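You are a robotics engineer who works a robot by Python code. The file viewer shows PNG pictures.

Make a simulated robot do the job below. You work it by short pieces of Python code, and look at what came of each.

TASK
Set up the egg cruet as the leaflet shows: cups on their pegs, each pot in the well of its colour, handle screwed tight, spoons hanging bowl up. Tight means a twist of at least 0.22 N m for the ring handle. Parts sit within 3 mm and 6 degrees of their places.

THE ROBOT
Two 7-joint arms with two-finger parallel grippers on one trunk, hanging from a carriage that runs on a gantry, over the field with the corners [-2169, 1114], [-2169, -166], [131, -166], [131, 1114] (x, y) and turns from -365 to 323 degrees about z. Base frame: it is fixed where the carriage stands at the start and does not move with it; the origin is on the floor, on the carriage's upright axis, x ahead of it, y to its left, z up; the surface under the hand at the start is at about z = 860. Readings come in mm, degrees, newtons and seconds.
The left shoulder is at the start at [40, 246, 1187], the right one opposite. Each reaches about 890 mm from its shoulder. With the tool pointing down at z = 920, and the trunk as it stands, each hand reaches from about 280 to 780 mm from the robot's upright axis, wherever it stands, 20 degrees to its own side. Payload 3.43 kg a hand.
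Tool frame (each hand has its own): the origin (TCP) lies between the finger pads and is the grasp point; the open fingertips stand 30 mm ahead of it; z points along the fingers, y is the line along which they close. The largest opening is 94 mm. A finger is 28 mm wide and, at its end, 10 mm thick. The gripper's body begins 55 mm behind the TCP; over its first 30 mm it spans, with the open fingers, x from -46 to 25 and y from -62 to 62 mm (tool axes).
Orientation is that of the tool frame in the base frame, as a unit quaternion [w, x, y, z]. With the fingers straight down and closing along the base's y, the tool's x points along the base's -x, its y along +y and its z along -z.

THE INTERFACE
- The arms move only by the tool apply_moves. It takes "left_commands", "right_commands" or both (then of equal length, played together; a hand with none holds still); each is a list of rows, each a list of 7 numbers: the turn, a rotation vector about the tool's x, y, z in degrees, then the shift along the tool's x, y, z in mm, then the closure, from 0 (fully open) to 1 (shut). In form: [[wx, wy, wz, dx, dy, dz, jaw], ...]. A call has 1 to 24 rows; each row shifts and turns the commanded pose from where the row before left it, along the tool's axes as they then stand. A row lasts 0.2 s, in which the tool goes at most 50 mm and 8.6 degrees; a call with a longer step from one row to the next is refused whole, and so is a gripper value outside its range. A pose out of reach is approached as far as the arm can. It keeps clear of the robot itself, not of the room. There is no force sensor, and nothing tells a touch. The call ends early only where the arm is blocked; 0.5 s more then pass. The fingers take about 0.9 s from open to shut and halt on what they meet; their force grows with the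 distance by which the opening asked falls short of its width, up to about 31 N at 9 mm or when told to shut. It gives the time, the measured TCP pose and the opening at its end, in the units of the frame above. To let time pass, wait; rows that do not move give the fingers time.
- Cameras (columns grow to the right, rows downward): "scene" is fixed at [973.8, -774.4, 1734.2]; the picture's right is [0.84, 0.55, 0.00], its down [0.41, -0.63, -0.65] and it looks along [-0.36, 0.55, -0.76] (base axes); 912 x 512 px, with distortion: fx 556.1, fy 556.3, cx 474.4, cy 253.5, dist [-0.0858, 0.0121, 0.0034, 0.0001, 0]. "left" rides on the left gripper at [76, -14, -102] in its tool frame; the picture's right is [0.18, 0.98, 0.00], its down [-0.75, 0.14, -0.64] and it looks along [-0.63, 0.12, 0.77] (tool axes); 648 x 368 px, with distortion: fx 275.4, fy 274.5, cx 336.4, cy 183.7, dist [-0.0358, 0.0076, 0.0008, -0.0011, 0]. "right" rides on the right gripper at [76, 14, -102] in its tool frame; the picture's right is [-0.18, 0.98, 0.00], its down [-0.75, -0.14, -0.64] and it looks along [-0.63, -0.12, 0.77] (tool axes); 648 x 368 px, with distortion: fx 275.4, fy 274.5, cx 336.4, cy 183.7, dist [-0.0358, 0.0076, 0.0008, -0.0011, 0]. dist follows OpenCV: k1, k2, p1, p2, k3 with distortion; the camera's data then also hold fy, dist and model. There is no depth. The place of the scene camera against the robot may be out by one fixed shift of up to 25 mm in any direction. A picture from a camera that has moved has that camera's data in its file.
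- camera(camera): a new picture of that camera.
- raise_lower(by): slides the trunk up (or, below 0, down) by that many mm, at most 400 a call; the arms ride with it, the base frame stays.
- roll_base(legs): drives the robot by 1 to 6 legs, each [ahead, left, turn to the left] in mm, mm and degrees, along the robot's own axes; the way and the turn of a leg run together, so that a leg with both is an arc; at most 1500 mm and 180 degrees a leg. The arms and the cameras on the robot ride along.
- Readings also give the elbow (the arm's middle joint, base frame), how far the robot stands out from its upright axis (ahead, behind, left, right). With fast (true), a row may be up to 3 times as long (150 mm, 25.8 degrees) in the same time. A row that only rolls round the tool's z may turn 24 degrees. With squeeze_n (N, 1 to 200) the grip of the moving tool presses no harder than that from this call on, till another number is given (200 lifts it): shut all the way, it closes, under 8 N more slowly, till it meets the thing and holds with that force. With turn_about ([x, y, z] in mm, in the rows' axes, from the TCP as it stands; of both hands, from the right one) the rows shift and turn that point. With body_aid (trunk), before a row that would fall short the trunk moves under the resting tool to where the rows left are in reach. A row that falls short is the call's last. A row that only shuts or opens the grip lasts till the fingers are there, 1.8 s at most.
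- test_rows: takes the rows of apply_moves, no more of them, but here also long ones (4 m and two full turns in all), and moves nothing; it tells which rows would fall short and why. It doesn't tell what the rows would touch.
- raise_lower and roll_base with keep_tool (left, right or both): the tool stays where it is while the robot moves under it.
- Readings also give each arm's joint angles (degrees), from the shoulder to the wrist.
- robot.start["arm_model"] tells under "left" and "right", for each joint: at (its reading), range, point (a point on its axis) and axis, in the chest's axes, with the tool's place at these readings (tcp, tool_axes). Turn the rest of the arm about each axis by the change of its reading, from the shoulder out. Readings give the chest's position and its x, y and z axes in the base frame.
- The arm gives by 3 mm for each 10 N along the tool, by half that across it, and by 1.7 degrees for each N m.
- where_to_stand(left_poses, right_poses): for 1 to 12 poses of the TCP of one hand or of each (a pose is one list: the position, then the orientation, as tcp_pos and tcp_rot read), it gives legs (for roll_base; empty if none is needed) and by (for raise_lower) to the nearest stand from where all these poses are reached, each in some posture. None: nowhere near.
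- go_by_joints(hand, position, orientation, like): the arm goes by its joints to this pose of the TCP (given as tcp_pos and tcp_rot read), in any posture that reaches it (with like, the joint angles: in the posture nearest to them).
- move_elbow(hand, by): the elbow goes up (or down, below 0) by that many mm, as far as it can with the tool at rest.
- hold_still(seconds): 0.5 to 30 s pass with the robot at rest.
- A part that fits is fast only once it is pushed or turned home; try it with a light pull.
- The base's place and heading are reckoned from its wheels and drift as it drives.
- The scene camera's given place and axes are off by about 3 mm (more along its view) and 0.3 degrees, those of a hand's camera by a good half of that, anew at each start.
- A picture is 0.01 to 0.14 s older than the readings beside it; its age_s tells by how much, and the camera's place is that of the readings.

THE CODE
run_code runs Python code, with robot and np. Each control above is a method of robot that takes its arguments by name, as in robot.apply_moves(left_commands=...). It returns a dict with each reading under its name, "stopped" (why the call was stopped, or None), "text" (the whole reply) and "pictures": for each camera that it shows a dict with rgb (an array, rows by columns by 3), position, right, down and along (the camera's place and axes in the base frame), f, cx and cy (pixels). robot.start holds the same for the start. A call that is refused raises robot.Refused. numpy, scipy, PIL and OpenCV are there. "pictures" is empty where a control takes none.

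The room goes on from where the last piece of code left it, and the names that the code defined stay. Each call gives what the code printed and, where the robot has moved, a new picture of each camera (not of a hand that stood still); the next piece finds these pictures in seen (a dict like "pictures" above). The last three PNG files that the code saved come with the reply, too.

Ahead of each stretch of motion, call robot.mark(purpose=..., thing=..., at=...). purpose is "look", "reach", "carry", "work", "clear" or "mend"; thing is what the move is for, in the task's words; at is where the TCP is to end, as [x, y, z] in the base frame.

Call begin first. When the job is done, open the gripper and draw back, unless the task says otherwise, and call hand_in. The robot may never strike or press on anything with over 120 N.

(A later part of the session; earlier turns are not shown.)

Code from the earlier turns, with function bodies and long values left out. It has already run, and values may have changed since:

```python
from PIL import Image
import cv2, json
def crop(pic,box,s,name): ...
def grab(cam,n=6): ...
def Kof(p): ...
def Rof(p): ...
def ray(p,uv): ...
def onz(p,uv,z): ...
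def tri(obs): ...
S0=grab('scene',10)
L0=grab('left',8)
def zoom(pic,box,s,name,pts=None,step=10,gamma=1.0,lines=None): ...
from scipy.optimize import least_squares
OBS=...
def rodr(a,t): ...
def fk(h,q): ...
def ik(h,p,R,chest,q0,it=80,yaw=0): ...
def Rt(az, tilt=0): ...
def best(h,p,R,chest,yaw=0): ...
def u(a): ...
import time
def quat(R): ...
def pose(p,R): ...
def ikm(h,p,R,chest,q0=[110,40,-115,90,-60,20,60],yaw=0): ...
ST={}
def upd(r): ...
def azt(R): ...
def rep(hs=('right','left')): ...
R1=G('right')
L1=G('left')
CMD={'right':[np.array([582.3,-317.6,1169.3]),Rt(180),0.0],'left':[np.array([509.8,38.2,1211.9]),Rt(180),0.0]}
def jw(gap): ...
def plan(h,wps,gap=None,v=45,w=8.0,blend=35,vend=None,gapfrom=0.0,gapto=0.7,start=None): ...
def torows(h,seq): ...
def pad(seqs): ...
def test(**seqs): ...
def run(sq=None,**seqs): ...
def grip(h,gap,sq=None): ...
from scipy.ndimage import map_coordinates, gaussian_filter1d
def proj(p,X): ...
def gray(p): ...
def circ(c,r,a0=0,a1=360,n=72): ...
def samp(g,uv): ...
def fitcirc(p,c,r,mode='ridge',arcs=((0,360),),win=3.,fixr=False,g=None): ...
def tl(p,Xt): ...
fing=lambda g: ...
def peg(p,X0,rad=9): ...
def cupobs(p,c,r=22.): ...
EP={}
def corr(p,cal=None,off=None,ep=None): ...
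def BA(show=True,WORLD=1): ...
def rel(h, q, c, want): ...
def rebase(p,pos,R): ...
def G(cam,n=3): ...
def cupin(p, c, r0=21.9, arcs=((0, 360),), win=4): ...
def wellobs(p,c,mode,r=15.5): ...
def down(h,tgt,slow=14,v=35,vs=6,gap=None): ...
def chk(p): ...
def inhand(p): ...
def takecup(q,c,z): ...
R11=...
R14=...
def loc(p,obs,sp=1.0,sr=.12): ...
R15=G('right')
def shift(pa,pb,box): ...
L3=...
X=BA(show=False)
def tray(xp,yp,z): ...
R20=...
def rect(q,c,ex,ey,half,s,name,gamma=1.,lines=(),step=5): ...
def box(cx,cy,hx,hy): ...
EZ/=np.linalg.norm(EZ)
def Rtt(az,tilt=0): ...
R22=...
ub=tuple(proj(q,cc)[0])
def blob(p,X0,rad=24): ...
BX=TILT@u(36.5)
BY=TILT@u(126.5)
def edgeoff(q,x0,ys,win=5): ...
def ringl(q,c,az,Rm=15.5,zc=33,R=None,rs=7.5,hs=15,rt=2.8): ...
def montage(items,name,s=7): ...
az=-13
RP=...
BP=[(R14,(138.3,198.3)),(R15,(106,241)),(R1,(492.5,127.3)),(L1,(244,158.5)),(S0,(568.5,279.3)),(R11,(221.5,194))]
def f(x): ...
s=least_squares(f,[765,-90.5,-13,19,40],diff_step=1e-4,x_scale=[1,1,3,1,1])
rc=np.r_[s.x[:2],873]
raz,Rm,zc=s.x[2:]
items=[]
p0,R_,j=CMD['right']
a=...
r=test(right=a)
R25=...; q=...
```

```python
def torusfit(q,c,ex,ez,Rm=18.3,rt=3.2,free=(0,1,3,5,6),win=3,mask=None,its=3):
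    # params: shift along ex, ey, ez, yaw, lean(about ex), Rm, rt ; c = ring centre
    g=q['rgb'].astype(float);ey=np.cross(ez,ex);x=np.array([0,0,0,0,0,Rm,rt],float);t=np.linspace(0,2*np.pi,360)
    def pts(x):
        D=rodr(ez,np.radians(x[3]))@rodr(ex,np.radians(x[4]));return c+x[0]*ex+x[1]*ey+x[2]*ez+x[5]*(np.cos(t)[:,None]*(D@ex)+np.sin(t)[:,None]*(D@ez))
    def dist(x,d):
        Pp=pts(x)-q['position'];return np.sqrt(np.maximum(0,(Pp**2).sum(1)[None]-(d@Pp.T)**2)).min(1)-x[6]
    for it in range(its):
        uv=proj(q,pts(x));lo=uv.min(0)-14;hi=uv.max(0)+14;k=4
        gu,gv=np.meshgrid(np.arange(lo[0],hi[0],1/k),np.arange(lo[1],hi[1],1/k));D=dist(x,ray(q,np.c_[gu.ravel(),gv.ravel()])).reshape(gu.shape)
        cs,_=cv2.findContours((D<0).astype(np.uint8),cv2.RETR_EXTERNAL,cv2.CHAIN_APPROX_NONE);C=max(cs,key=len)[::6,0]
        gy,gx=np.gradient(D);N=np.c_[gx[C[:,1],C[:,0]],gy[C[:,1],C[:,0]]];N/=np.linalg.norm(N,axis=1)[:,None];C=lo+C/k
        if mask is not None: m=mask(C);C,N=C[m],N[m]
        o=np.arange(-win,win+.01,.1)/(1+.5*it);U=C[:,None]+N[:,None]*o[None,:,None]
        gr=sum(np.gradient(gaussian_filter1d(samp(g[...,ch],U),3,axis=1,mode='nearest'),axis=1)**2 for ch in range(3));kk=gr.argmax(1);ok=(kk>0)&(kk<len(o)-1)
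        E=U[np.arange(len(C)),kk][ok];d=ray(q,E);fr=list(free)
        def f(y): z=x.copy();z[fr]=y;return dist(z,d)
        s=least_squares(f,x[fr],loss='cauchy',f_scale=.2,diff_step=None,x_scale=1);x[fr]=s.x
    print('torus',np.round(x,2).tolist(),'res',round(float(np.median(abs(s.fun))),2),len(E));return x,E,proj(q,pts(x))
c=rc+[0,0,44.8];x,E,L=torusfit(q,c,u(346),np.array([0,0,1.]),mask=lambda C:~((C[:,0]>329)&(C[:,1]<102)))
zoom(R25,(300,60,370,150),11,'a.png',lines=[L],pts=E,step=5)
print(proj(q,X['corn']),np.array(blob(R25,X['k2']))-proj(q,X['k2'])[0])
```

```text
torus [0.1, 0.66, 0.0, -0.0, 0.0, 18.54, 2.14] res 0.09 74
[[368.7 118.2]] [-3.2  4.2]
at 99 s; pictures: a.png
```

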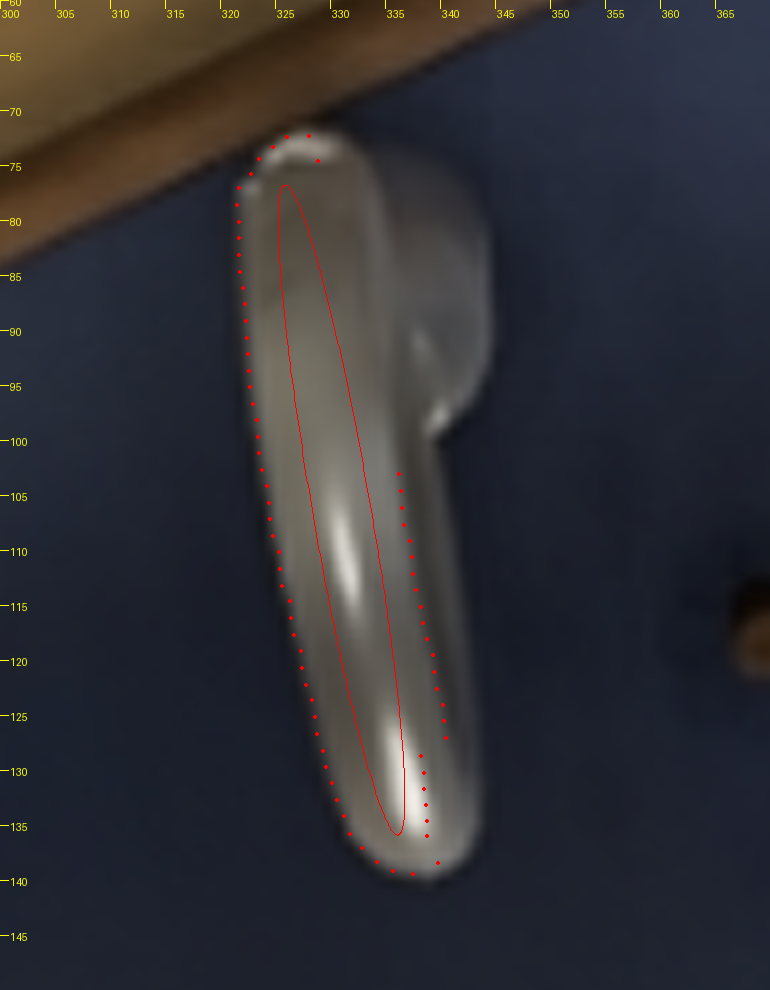

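```python
t,R=q['tcp'];c=rc+[0,0,44.8]+R@[0.6,0.55,0]
tgt=rel('right',q,c,(-0.3,0,10.5));print(tgt)
run(right=plan('right',[tgt+[0,0,35],tgt],gap=16,v=24,blend=6,gapfrom=.2,gapto=.8),sq=7)
R26=G('right',3);zoom(R26,(280,70,390,225),7,'a.png',step=5,gamma=.6,lines=ringl(corr(R26),c-[0,0,44.8],raz,17.5,44.8,rs=8,hs=17))
```

```text
[766.9 -91.3 928.3]
right cmd [766.9 -91.3 928.3] err [ 1.6 -1.1 -1.7] [-0.11, 0.01, -0.36] gap 20.9 q [97, -9, -136, 40, -62, 39, -20] el [ 495. -210. 1262.] ch [126.5, -41.3, 1242.7] t 100.0
at 100 s; pictures: scene, right, a.png
```

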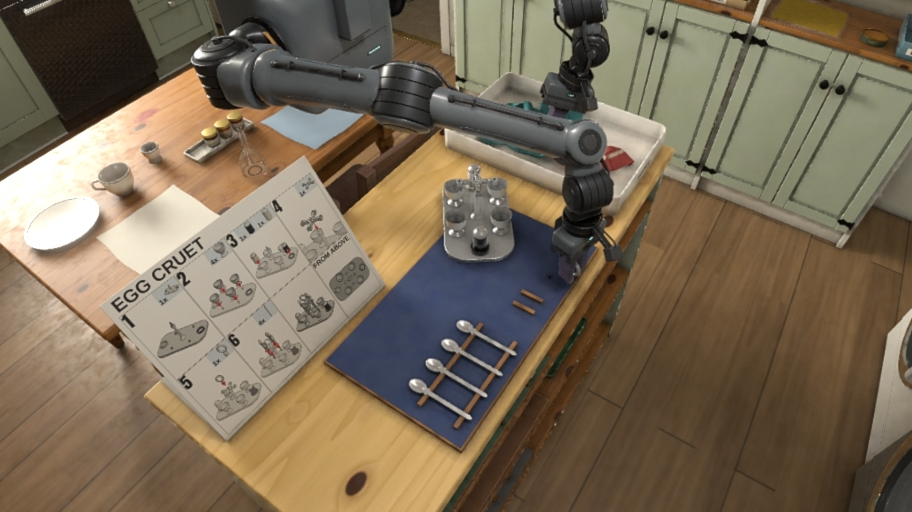

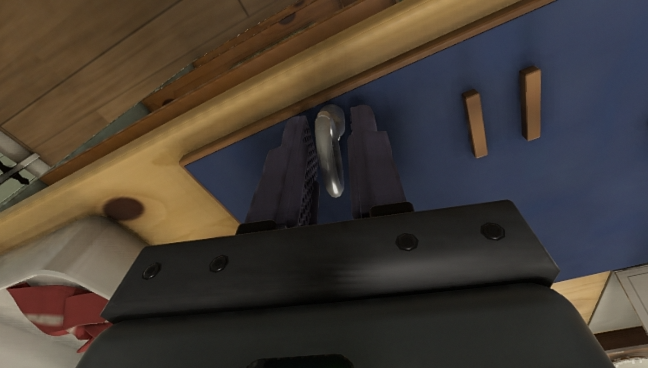

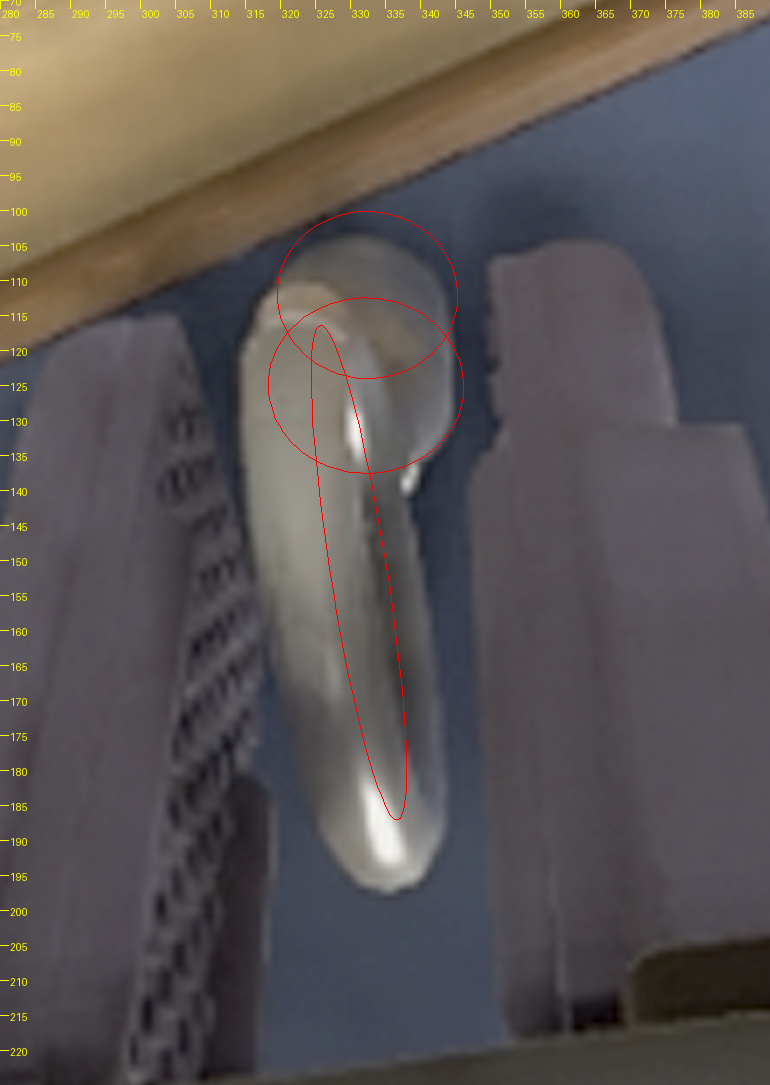

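```python
p0,R_,j=CMD['right'];p1=p0+R_@[-0.3,-1.1,0]
run(right=[(p1,R_,j),(p1,R_,1.0)],sq=7)
if ST['r']['right_finger_gap']>8: grip('right',0)
R27=G('right',4);q=corr(R27);t,R=q['tcp']
zoom(R27,(280,70,390,225),7,'a.png',step=5,gamma=.6,lines=ringl(q,t+R@[-.3,.4,9+44.8],raz,17.5,44.8,rs=7.3,hs=17))
```

```text
right cmd [766.9 -90.2 928.3] err [-0.1 -0.7 -2.2] [-0.11, 0.01, -0.36] gap 11.0 q [97, -10, -135, 39, -62, 39, -20] el [ 500. -210. 1260.] ch [126.5, -41.3, 1242.7] t 101.0
right cmd [766.9 -90.2 928.3] err [-0.1 -0.7 -2.2] [-0.1, 0.13, -0.36] gap 11.0 q [97, -10, -135, 39, -62, 39, -20] el [ 500. -210. 1260.] ch [126.6, -41.3, 1242.7] t 101.3
at 101 s; pictures: scene, right, a.png
```

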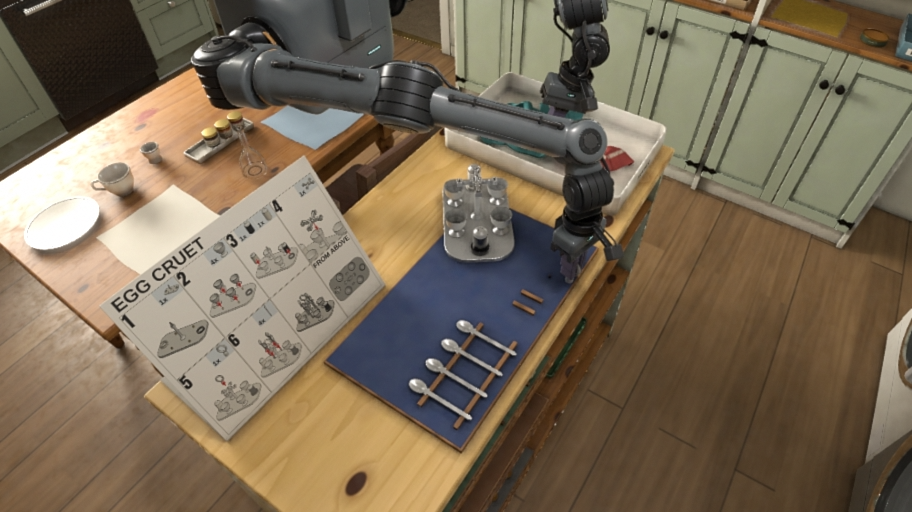

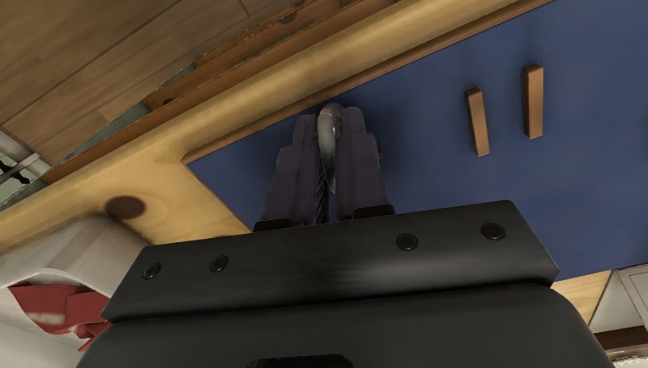

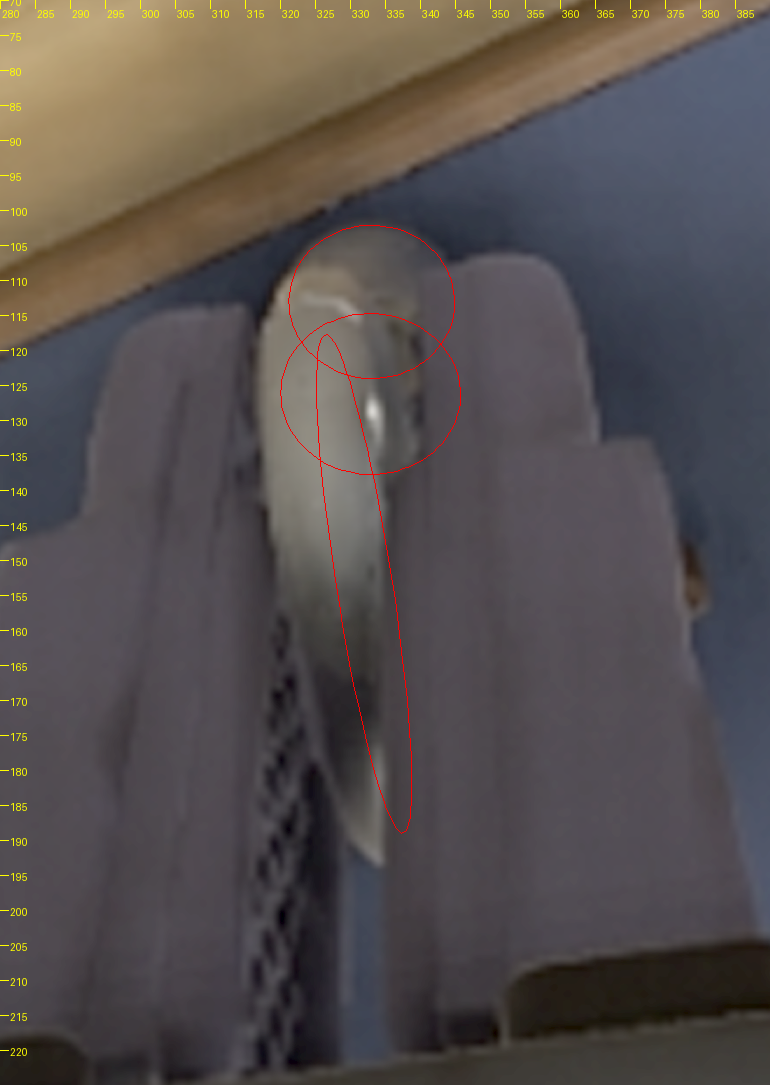

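```python
r=robot.camera(camera='right');print(r['text']);print(r.keys())
q=corr(R26);t,R=q['tcp']
rect(q,t+R@[0,-.6,9],-R[:,1],-R[:,0],(14,32),16,'a.png',gamma=.6,step=2)
q=corr(R27);t,R=q['tcp']
rect(q,t+R@[0,0,9],-R[:,1],-R[:,0],(14,32),16,'b.png',gamma=.6,step=2)
qq=corr(S0);rect(qq,rc+[0,0,30],u(-14),(0,0,1),(30,42),12,'c.png')
```

```text
taken
dict_keys(['stopped', 'text', 'taken', 'pictures'])
at 101 s; pictures: a.png, b.png, c.png
```

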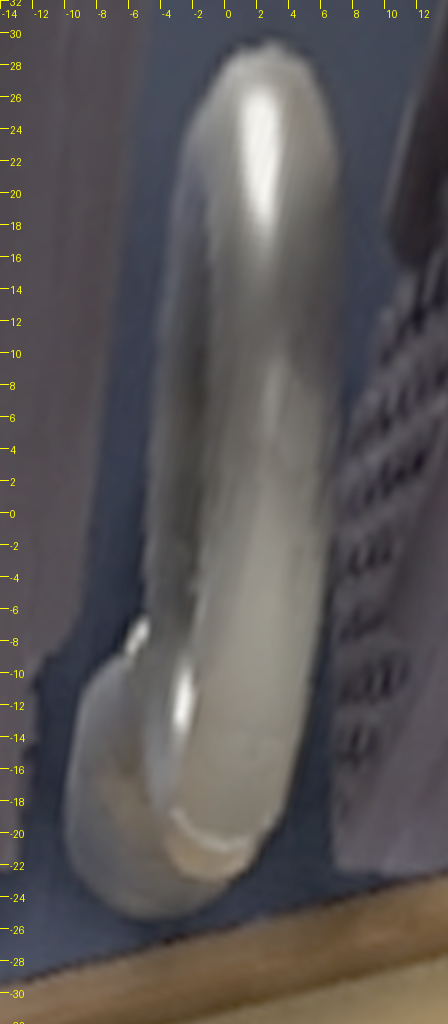

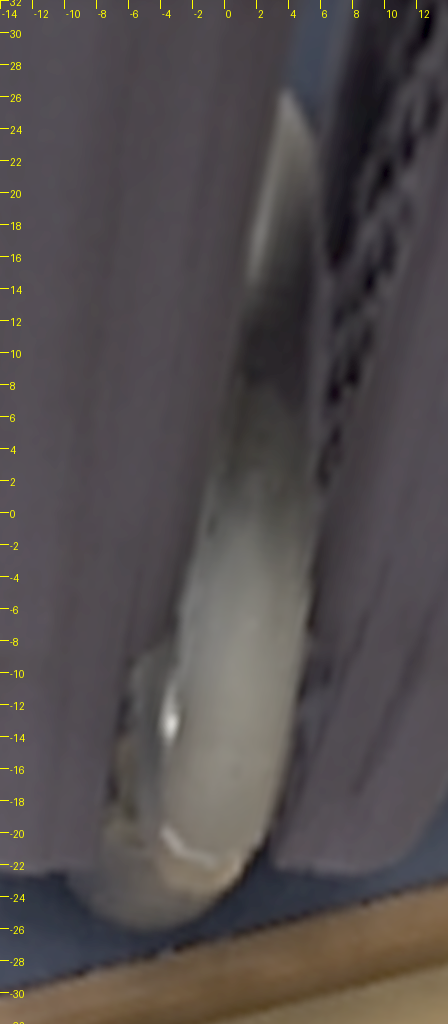

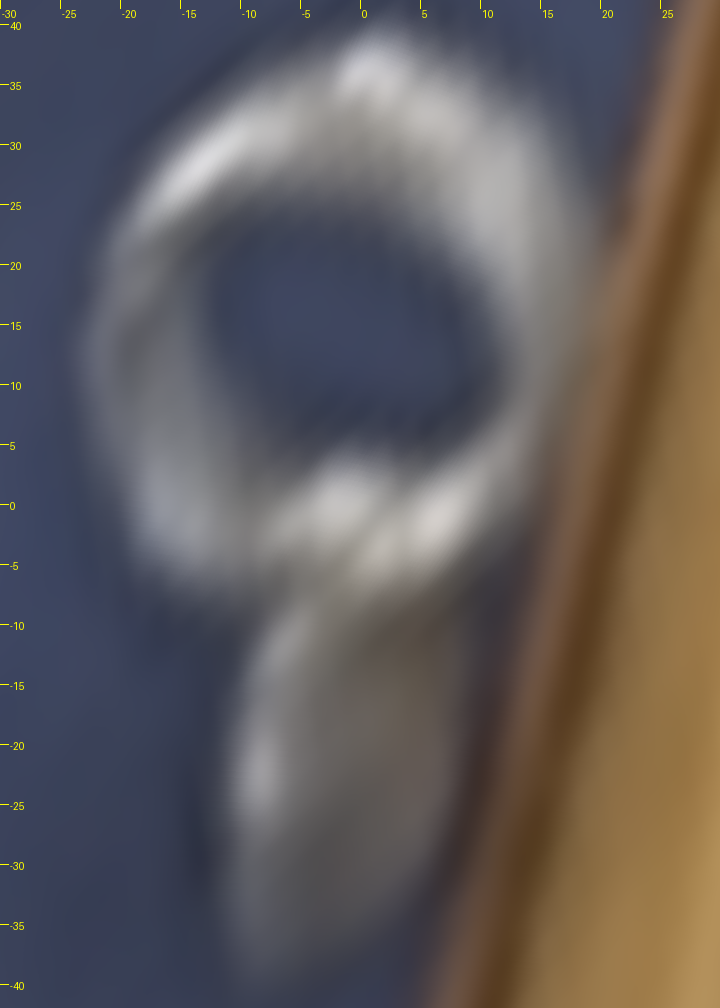

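```python
robot.mark(purpose='mend',thing='ring handle: fingertips were on its neck',at=[766.9,-90.2,933.3])
p0,R_,j=CMD['right'];p1=p0+[0,0,5]
run(right=[(p0,R_,jw(16))],sq=7)
run(right=[(p1,R_,jw(16)),(p1,R_,1.0)])
R28=G('right',4);q=corr(R28);t,R=q['tcp']
zoom(R28,(280,70,390,225),7,'a.png',step=5,gamma=.6,lines=ringl(q,t+R@[-.3,.4,14+44.8],raz,17.5,44.8,rs=7.3,hs=17))
```

```text
right cmd [766.9 -90.2 928.3] err [-0.1 -0.8 -2.3] [-0.1, 0.13, -0.36] gap 16.4 q [97, -10, -135, 39, -62, 39, -20] el [ 500. -210. 1260.] ch [126.5, -41.3, 1242.7] t 102.1
right cmd [766.9 -90.2 933.3] err [ 1.3 -0.2  1.6] [0.0, 0.0, -0.36] gap 6.8 q [98, -9, -135, 40, -62, 39, -20] el [ 498. -210. 1267.] ch [126.8, -41.3, 1242.8] t 103.2
at 103 s; pictures: scene, right, a.png
```

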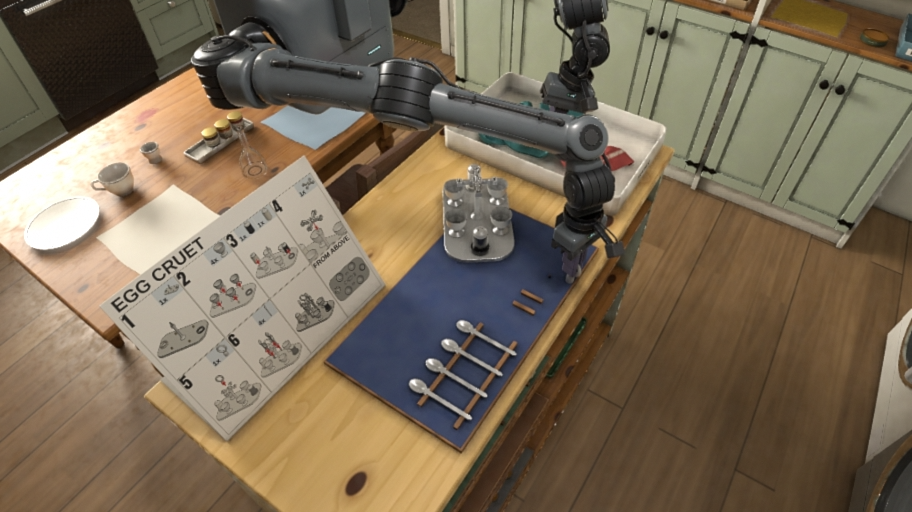

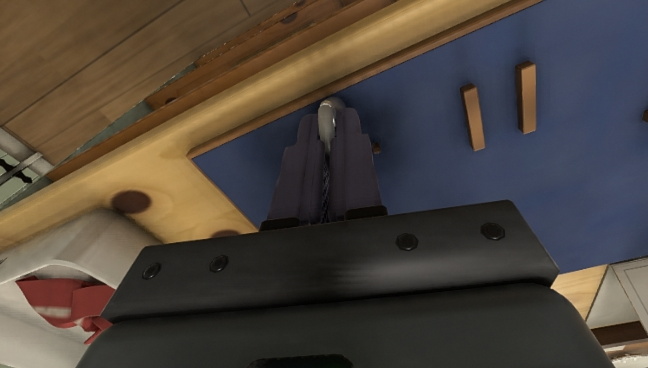

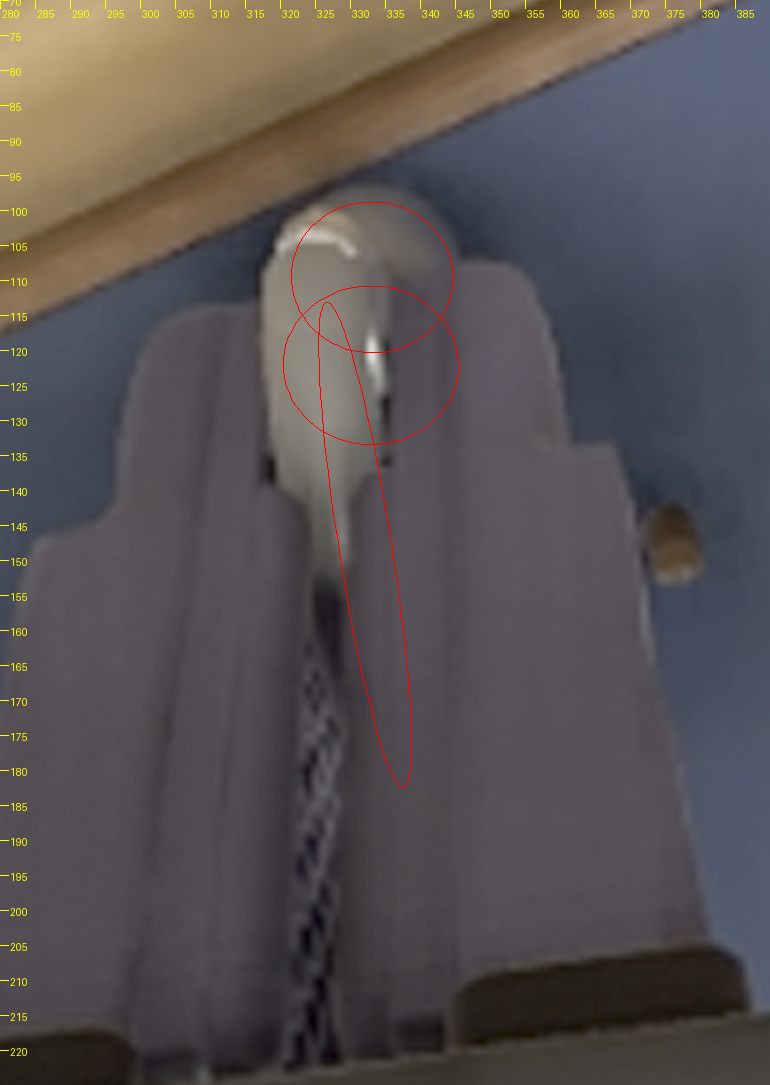

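```python
def align(pa,pb,c,half,z=873.,s=2.,mask=None):
    # hand position of picture pb relative to picture pa, from a textured horizontal patch
    qa=corr(pa);A=rect(qa,np.r_[c,z],(1,0,0),(0,1,0),half,s,None).astype(float).mean(2)
    from scipy.ndimage import gaussian_filter as gf
    nz=lambda I:(lambda J:J/J.std())(gf(np.log(I+10),1.2)-gf(np.log(I+10),8))
    A=nz(A)
    def f(o):
        B=rect(corr(pb,off=np.r_[0,0,o[3]*.1,o[:3]]),np.r_[c,z],(1,0,0),(0,1,0),half,s,None).astype(float).mean(2);return (nz(B)-A).ravel()
    from scipy.optimize import minimize
    r=minimize(lambda o:(f(o)**2).mean(),np.zeros(4),method='Powell',options=dict(xtol=1e-2,ftol=1e-4));return r.x,r.fun
P8={'cn':{},'r1':{},'r2':{},'mc':{}}
montage([(R25,(200,105,240,145),None),(R25,(430,30,520,130),None)],'a.png',s=9)
montage([(R28,(170,135,210,175),None),(R28,(450,55,550,160),None)],'b.png',s=9)
montage([(R27,(165,140,205,180),None),(R27,(455,55,555,165),None)],'c.png',s=9)
```

```text
at 103 s; pictures: a.png, b.png, c.png
```

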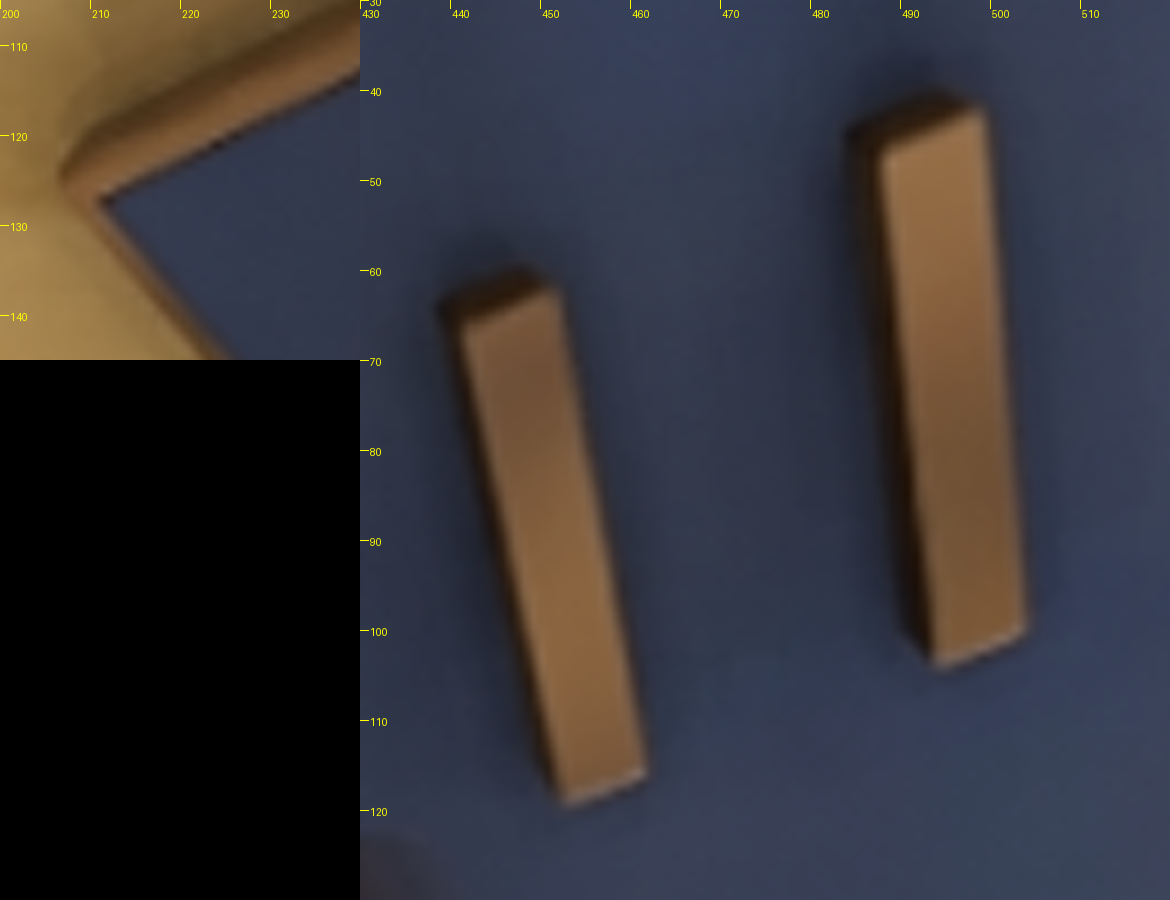

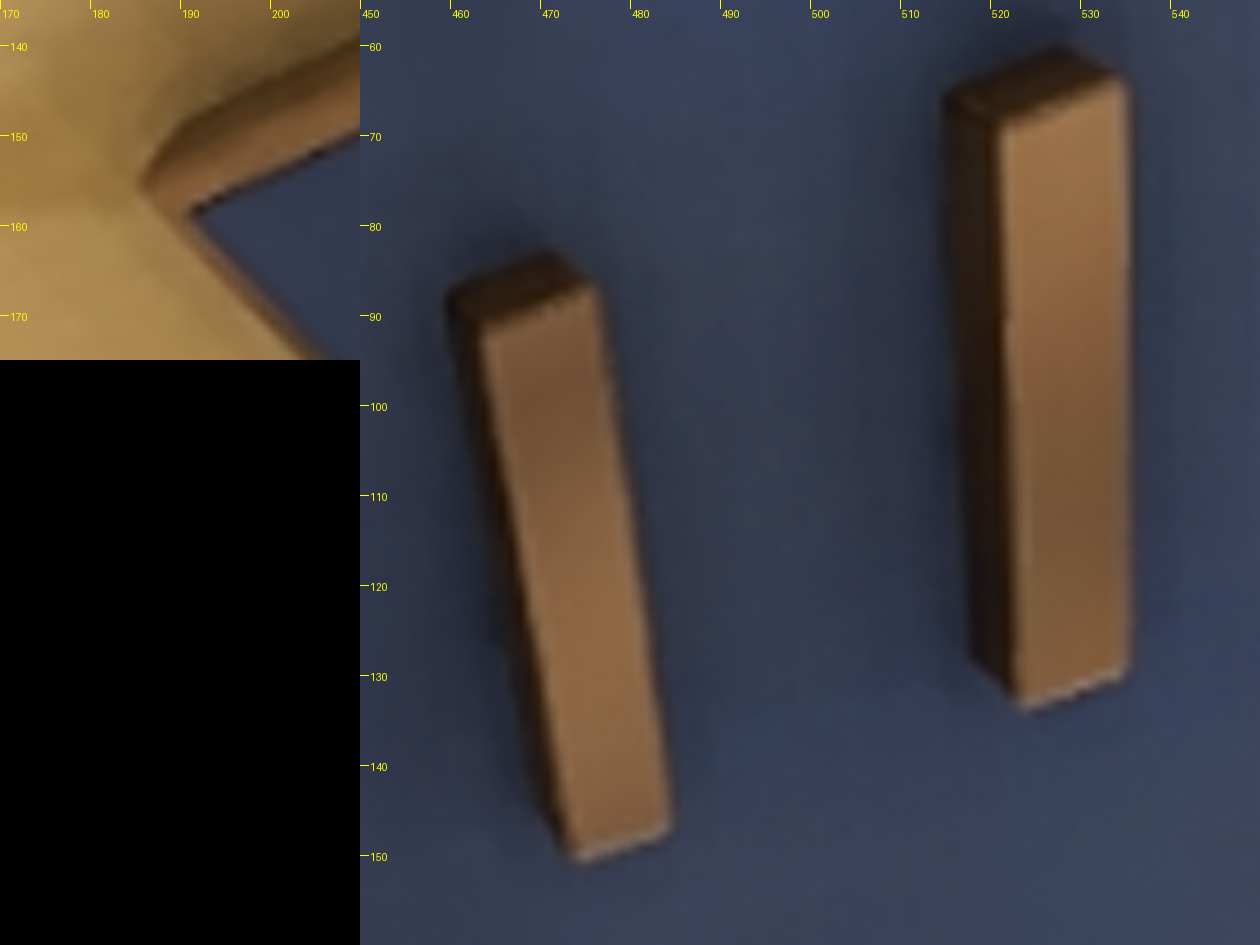

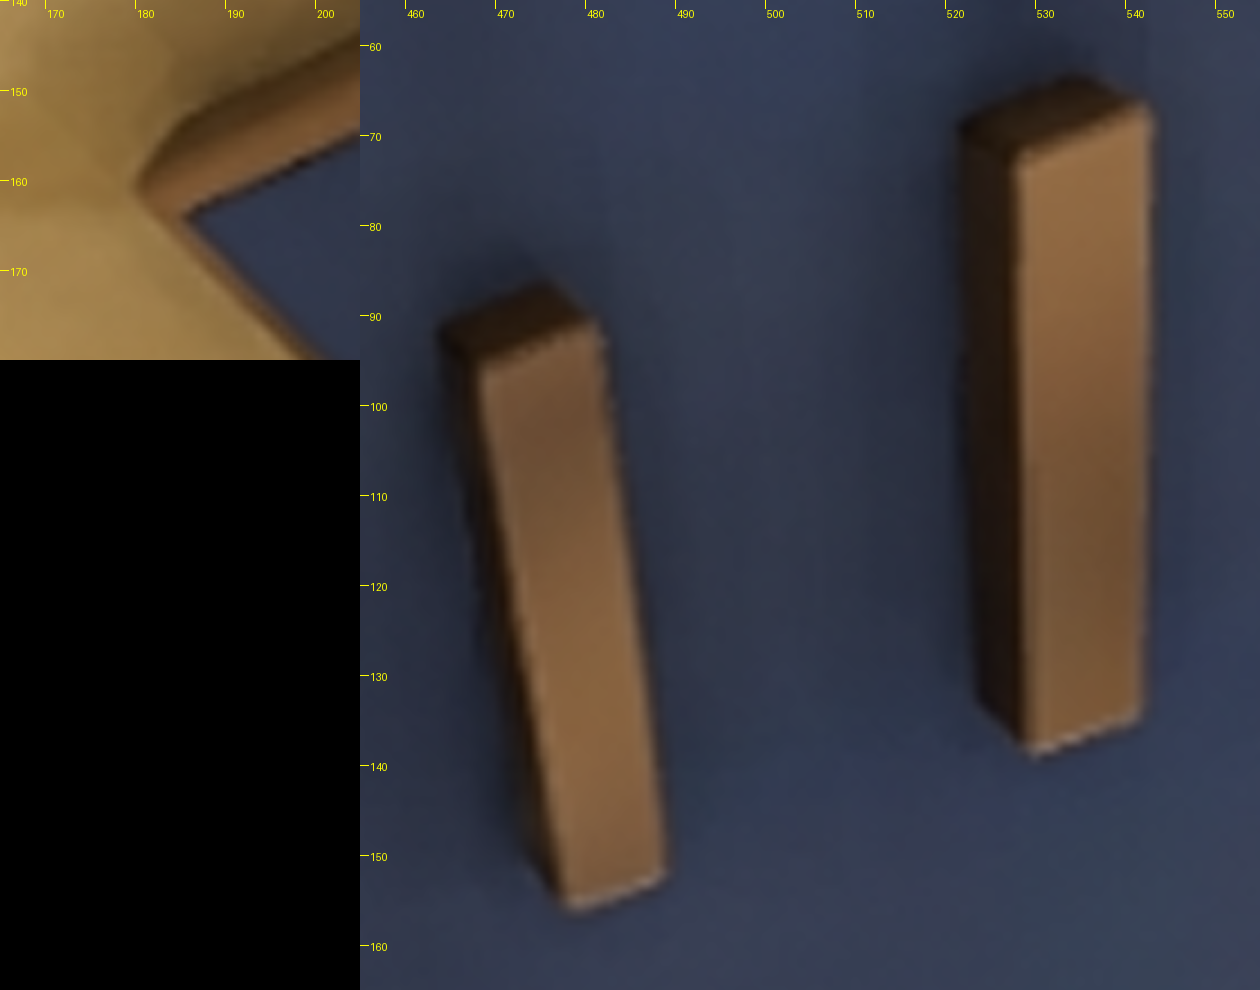

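```python
OBS['fc']=[(R25,(210.6,127.1)),(R28,(190.3,158.8)),(R27,(185,164)),(L3,(252.7,56.5))]
OBS['nE']=[(R25,(446.8,64.2)),(R28,(470,89.2)),(R27,(475,93.3)),(R20,(303.3,131.3))]
OBS['nW']=[(R25,(457,117.8)),(R28,(479,149)),(R27,(483.5,154.3)),(R20,(369,120))]
OBS['sE']=[(R25,(493.7,44.3)),(R28,(528.3,66.3)),(R27,(535.5,69.2)),(R20,(290.5,87.7))]
OBS['sW']=[(R25,(499,102.2)),(R28,(529.2,132)),(R27,(535.7,137)),(R20,(362.5,73.2))]
OBS['corn']+=[(R25,(369.8,117)),(R28,(376,147.7)),(R20,(344.2,191.6))]
for n,uv in (('car',(330.8,110.8)),('cW',(388.8,100.8)),('cE',(275.4,121.3)),('cN',(341,157.7))): OBS[n]+=[(R20,uv)]
OBS['tip']+=[(R22,(358.9,119.8))];OBS['base']+=[(R22,ub)];OBS['k1']+=[(R22,blob(R22,X['k1']))]
t0=time.time();X=BA(show=False);print(time.time()-t0)
for n in ('fc','nE','sW','corn','tip','base','mc'): print(n,X[n],[np.round(proj(corr(p),X[n])[0]-uv,1).tolist() for p,uv in OBS[n]])
for p in (R20,R22,R25,R27,R28): print(np.round(p['off'],2).tolist())
q=corr(R28);t,R=q['tcp'];print(t)
for uv,zz in (((333,96.3),873.7),((325.5,99.5),None)):
    if zz: print((onz(q,uv,zz)[0]-t)@R)
for dx in (0,1,2):
    x,E,L=None,None,None
    c=t+R@[dx,.4,t[2]-917.8];tt=np.linspace(0,6.28,200);U=proj(q,c+20.8*(np.cos(tt)[:,None]*R[:,0]+np.sin(tt)[:,None]*R[:,2]));print(dx,U[U[:,1].argmin()])
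q=corr(R27);t,R=q['tcp']
for dx in (0,1,2):
    c=t+R@[dx,.4,t[2]-917.8];U=proj(q,c+20.8*(np.cos(tt)[:,None]*R[:,0]+np.sin(tt)[:,None]*R[:,2]));print('R27',dx,U[U[:,1].argmin()],U[U[:,1].argmax()])
```

```text
scene [0.18, -0.17, 0.03, 14.82, -6.16, -7.64] [0.16, 0.18, 0.14, 3.53, 3.37, 2.53]
left [-0.18, -0.19, -0.26, 2.08, 0.1, 3.53] [0.12, 0.1, 0.1, 0.33, 1.14, 1.37]
right [-0.07, 0.01, 0.16, 2.05, 3.45, -0.09] [0.08, 0.07, 0.07, 0.27, 1.12, 1.31]
ep {0: array([-0.9,  1.4,  0. ]), 101: array([-1.4,  1. , -0. ]), -1: None} finger [-0.7 -2.   2.6] [0.6 1.9 0.5]
32.78311777114868
fc [775.4  21.2 873.9] [[0.0, 0.3], [-0.3, -0.1], [0.1, -0.1], [0.1, -0.1]]
nE [ 747.6 -169.7  882.3] [[-0.1, -0.1], [0.2, 0.1], [-0.0, -0.2], [0.3, 0.2]]
sW [ 701.9 -201.8  882.1] [[-0.1, 0.1], [0.2, -0.0], [-0.1, -0.1], [0.1, 0.1]]
corn [ 729.8 -105.6  878.4] [[0.1, -0.1], [-0.0, 0.3], [0.1, 0.0], [0.0, -0.1], [0.0, 0.1], [0.0, -0.1], [0.0, 0.2], [-0.1, -0.2]]
tip [519.  -47.1 999.6] [[0.1, 0.0], [-0.0, -0.1], [0.1, -0.2], [0.1, 0.5], [-0.0, 0.0], [0.0, 0.1], [-0.0, -0.0], [0.1, -0.0]]
base [520.  -48.4 885.3] [[0.2, -0.1], [-0.1, 0.1], [-0.1, -0.0], [0.1, 0.1], [-0.3, 0.0]]
mc [ 482.  -494.   872.1] [[0.2, 0.0], [-0.1, -0.0]]
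[-0.02, 0.01, -0.01, -0.51, -0.06, -0.68]
[0.01, -0.05, -0.01, 0.71, -0.11, 0.01]
[0.05, 0.01, 0.04, -0.24, 0.84, -0.2]
[-0.02, 0.0, -0.03, -0.63, 0.12, -0.5]
[-0.01, 0.01, -0.04, 0.04, 0.1, 1.89]
[766.9 -90.1 935.2]
[ 7.4  1.7 61.5]
0 [325.4 103. ]
1 [325.  101.1]
2 [324.5  99.2]
R27 0 [325.1 109.4] [338.6 193.9]
R27 1 [324.7 107.5] [338.2 192.4]
R27 2 [324.1 105.5] [337.8 190.9]
at 103 s; pictures: none, as the robot has not moved
```

```python
R26['off']=np.r_[0,0,0,-0.6,0.3,-0.5]
def vedge(p,u0,v0,w=4):
    g=p['rgb'].astype(float);s=g[...,0]-g[...,2]*0.8;vv=np.arange(v0-w,v0+w,.1)
    pr=np.mean([samp(s,np.c_[np.full(len(vv),u0+d),vv]) for d in (-1,0,1)],0);return vv[np.argmax(np.gradient(gaussian_filter1d(pr,4,mode='nearest')))]
for nm,p,us,vs,ur,vr in (('R25',R25,334,72,327.5,71.7),('R26',R26,331.5,103.5,323.5,110.3),('R27',R27,332.5,101.7,325,108),('R28',R28,333,96.3,325.5,99.5)):
    q=corr(p);t,R=q['tcp'];v=vedge(p,us+1.5,vs);a=(onz(q,(us,v),874)[0]-t)@R
    vv=[]
    for dx in (0,1):
        c=t+R@[dx,.4,t[2]-917.8];U=proj(q,c+20.8*(np.cos(tt)[:,None]*R[:,0]+np.sin(tt)[:,None]*R[:,2]));vv.append(U[:,1].min())
    print(nm,'socket edge v',round(v,1),'x',round(a[0],2),'ring x',round((vr-vv[0])/(vv[1]-vv[0]),2),'tcp along x',round(t@R[:,0],2))
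montage([(p,(310,90,355,130),None) for p in (R26,R27,R28)],'a.png',s=11)
```

```text
R25 socket edge v 73.3 x 7.13 ring x 0.95 tcp along x 764.49
R26 socket edge v 103.9 x 6.0 ring x -0.47 tcp along x 765.57
R27 socket edge v 102.2 x 6.95 ring x 0.72 tcp along x 765.26
R28 socket edge v 96.6 x 7.37 ring x 1.84 tcp along x 765.74
at 103 s; pictures: a.png
```

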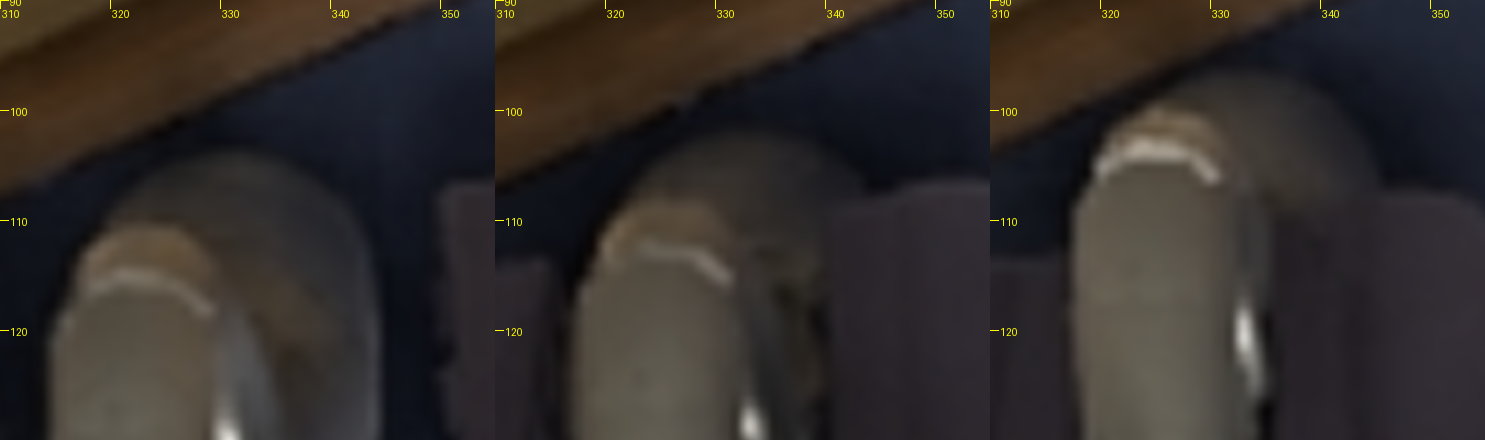

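```python
for z in (900,920,940,960):
    print(z,onz(corr(S0),[(480,143),(580,184)],z)[:,1],onz(corr(L0),[(372,70),(345,170)],z)[:,1],onz(corr(L1),[(395,60),(366,160)],z)[:,1])
montage([(S0,(470,125,640,215),[proj(corr(S0),[(x,128,920) for x in range(300,770,20)])]),(L1,(350,30,430,190),[proj(corr(L1),[(x,128,920) for x in range(450,770,20)])])],'a.png',s=6)
def tray(xp,yp,z): return np.r_[X['base'][:2],0]+xp*u(36.9)+yp*u(126.9)+[0,0,z]
RB=rodr(u(126.9),np.radians(17))@Rt(306.9)
pB_=tray(88,70,870)-30*RB[:,2]-np.r_[EP[101][:2],0];print(pB_)
ch=np.array([126,-41,1241.])
r=ik('left',pB_,RB,ch,ST['r']['left_joint angles']);print(np.round(r[0]),r[1],r[2]);print(r[3])
for az in (173,90,0,-90,-160):
    r=ik('right',X['tip']+[0,0,55],Rtt(az),ch,[116,9,-108,107,-70,20,(369-az-360)]);print(az,np.round(r[0]),round(r[1],1),r[3][3:5].round().tolist())
```

```text
900 [154.2 152.6] [132.7 131.8] [130.  133.2]
920 [132.3 130.8] [129.2 128.3] [125.  128.1]
940 [110.5 109. ] [125.7 124.8] [120.1 123. ]
960 [88.7 87.2] [122.1 121.3] [115.1 117.9]
[556.7  64.7 898.7]
[ 100.   27. -119.  101.  -58.   20.  -69.] 2.967928253030019e-13 25.80010529606424
[[ 166.   132.2 1241. ]
 [ 166.   205.2 1241. ]
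 [ 255.3  251.3 1256.3]
 [ 478.4  334.6 1279. ]
 [ 593.4  103.9 1158. ]
 [ 601.2   98.  1080.4]
 [ 588.3   88.4 1027.8]]
173 [ 133.    5. -122.  113.  -49.   29. -157.] 0.0 [[426.0, -291.0, 1461.0], [480.0, -54.0, 1313.0]]
90 [ 128.    8. -117.  112.  -57.   27.  -77.] 0.0 [[442.0, -305.0, 1439.0], [482.0, -52.0, 1314.0]]
0 [ 128.    8. -117.  112.  -57.   27.   13.] 0.0 [[442.0, -305.0, 1439.0], [482.0, -52.0, 1314.0]]
-90 [ 128.    8. -117.  112.  -57.   27.  103.] 0.0 [[442.0, -305.0, 1439.0], [482.0, -52.0, 1314.0]]
-160 [ 120.   11. -108.  111.  -69.   22.  170.] 0.0 [[465.0, -320.0, 1400.0], [487.0, -49.0, 1317.0]]
at 103 s; pictures: a.png
```

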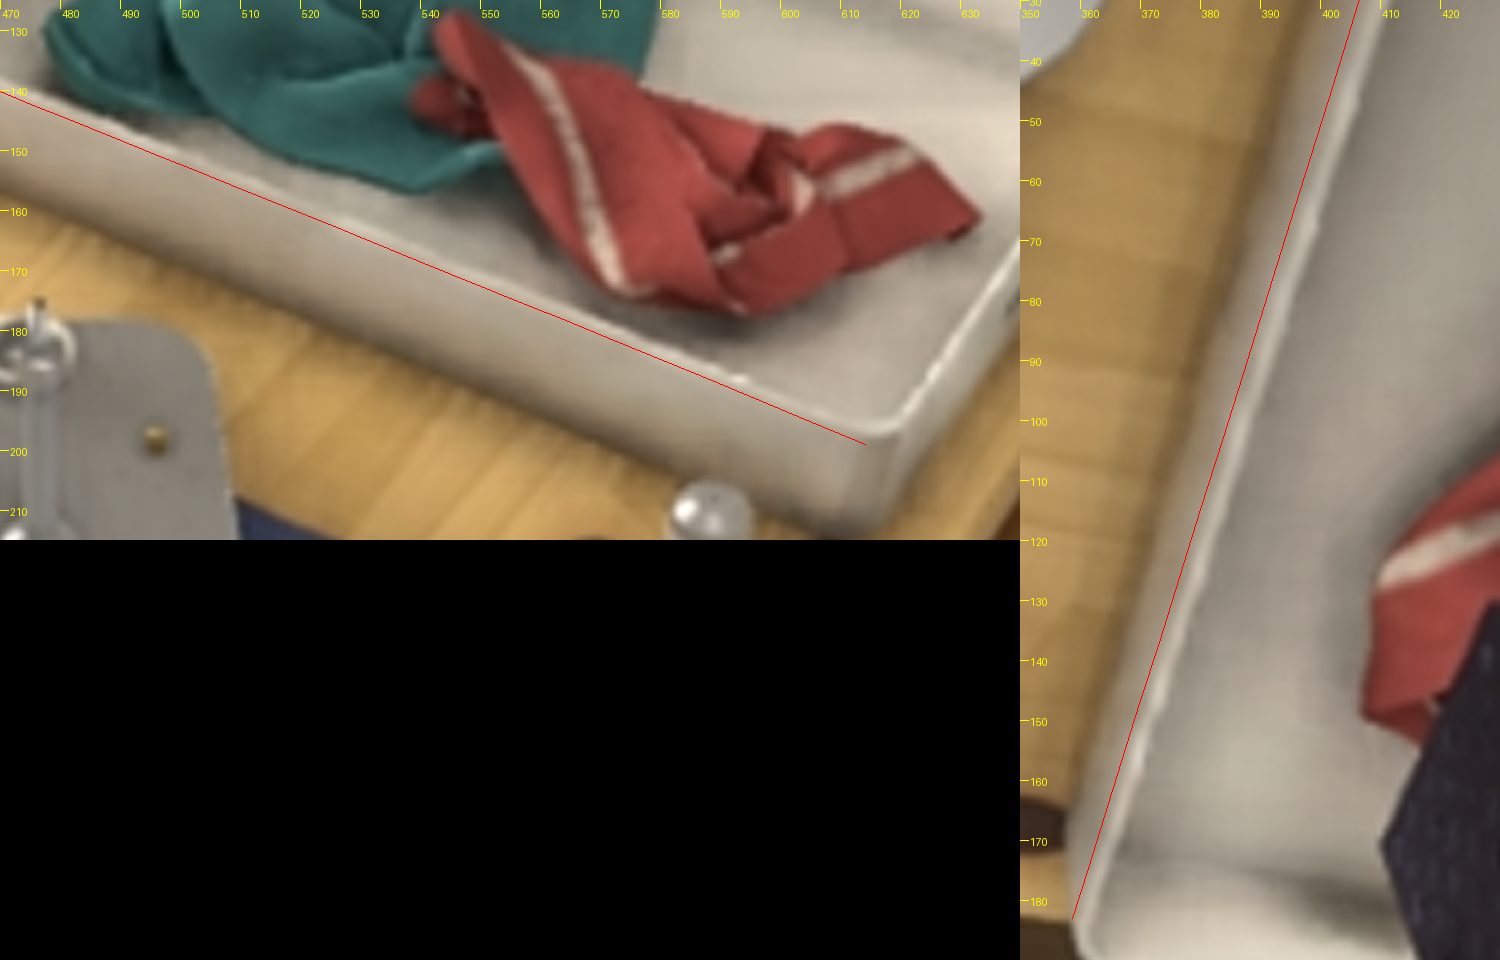

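```python
robot.mark(purpose='carry',thing='ring handle onto the stud; left hand steadies the tray',at=[519,-47,1062])
RB=rodr(u(126.9),np.radians(19))@Rt(306.9)
pB_=tray(88,66,871)-30*RB[:,2]-np.r_[EP[101][:2],0]
b=plan('left',[(pB_+[6,5,45],RB),(pB_,RB)],v=30,blend=15)
p0,R_,j=CMD['right'];hv=X['tip']+EZ*(62+28)
a=plan('right',[(p0+[0,0,45],Rt(348)),((700,-95,1060),Rt(25)),((600,-75,1095),Rt(95)),(hv,Rtt(176))],v=40,w=8.4,blend=25)
r=test(right=a,left=b)
if 'every row' in r['text']:
    run(right=a,left=b);R29=G('right',5);q=corr(R29);t,R=q['tcp'];L10=G('left',4);ql=corr(L10)
    zoom(R29,(240,20,420,160),8,'a.png',step=5,pts=proj(q,[X['tip'],X['base']]))
    zoom(L10,(260,20,440,180),7,'b.png',step=5,lines=[proj(ql,[X['base']+73*BX+y*BY for y in range(0,85,5)])])
```

```text
TEST 25 rows: every row is in reach
right cmd [ 518.   -46.  1089.6] err [ 1.2  0.7 -1.7] [0.01, 0.22, -0.24] gap 6.8 q [145, 1, -130, 114, -36, 37, -155] el [ 377. -271. 1511.] ch [127.5, -40.7, 1241.1] t 109.1
left cmd [559.9  62.1 899.4] err [ 0.5  0.8 -1. ] [-0.06, -0.24, -0.26] gap 0.0 q [98, 27, -117, 99, -60, 21, -72] el [ 480.  335. 1267.] ch [127.5, -40.7, 1241.1] t 109.1
at 109 s; pictures: scene, right, left, a.png, b.png
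```

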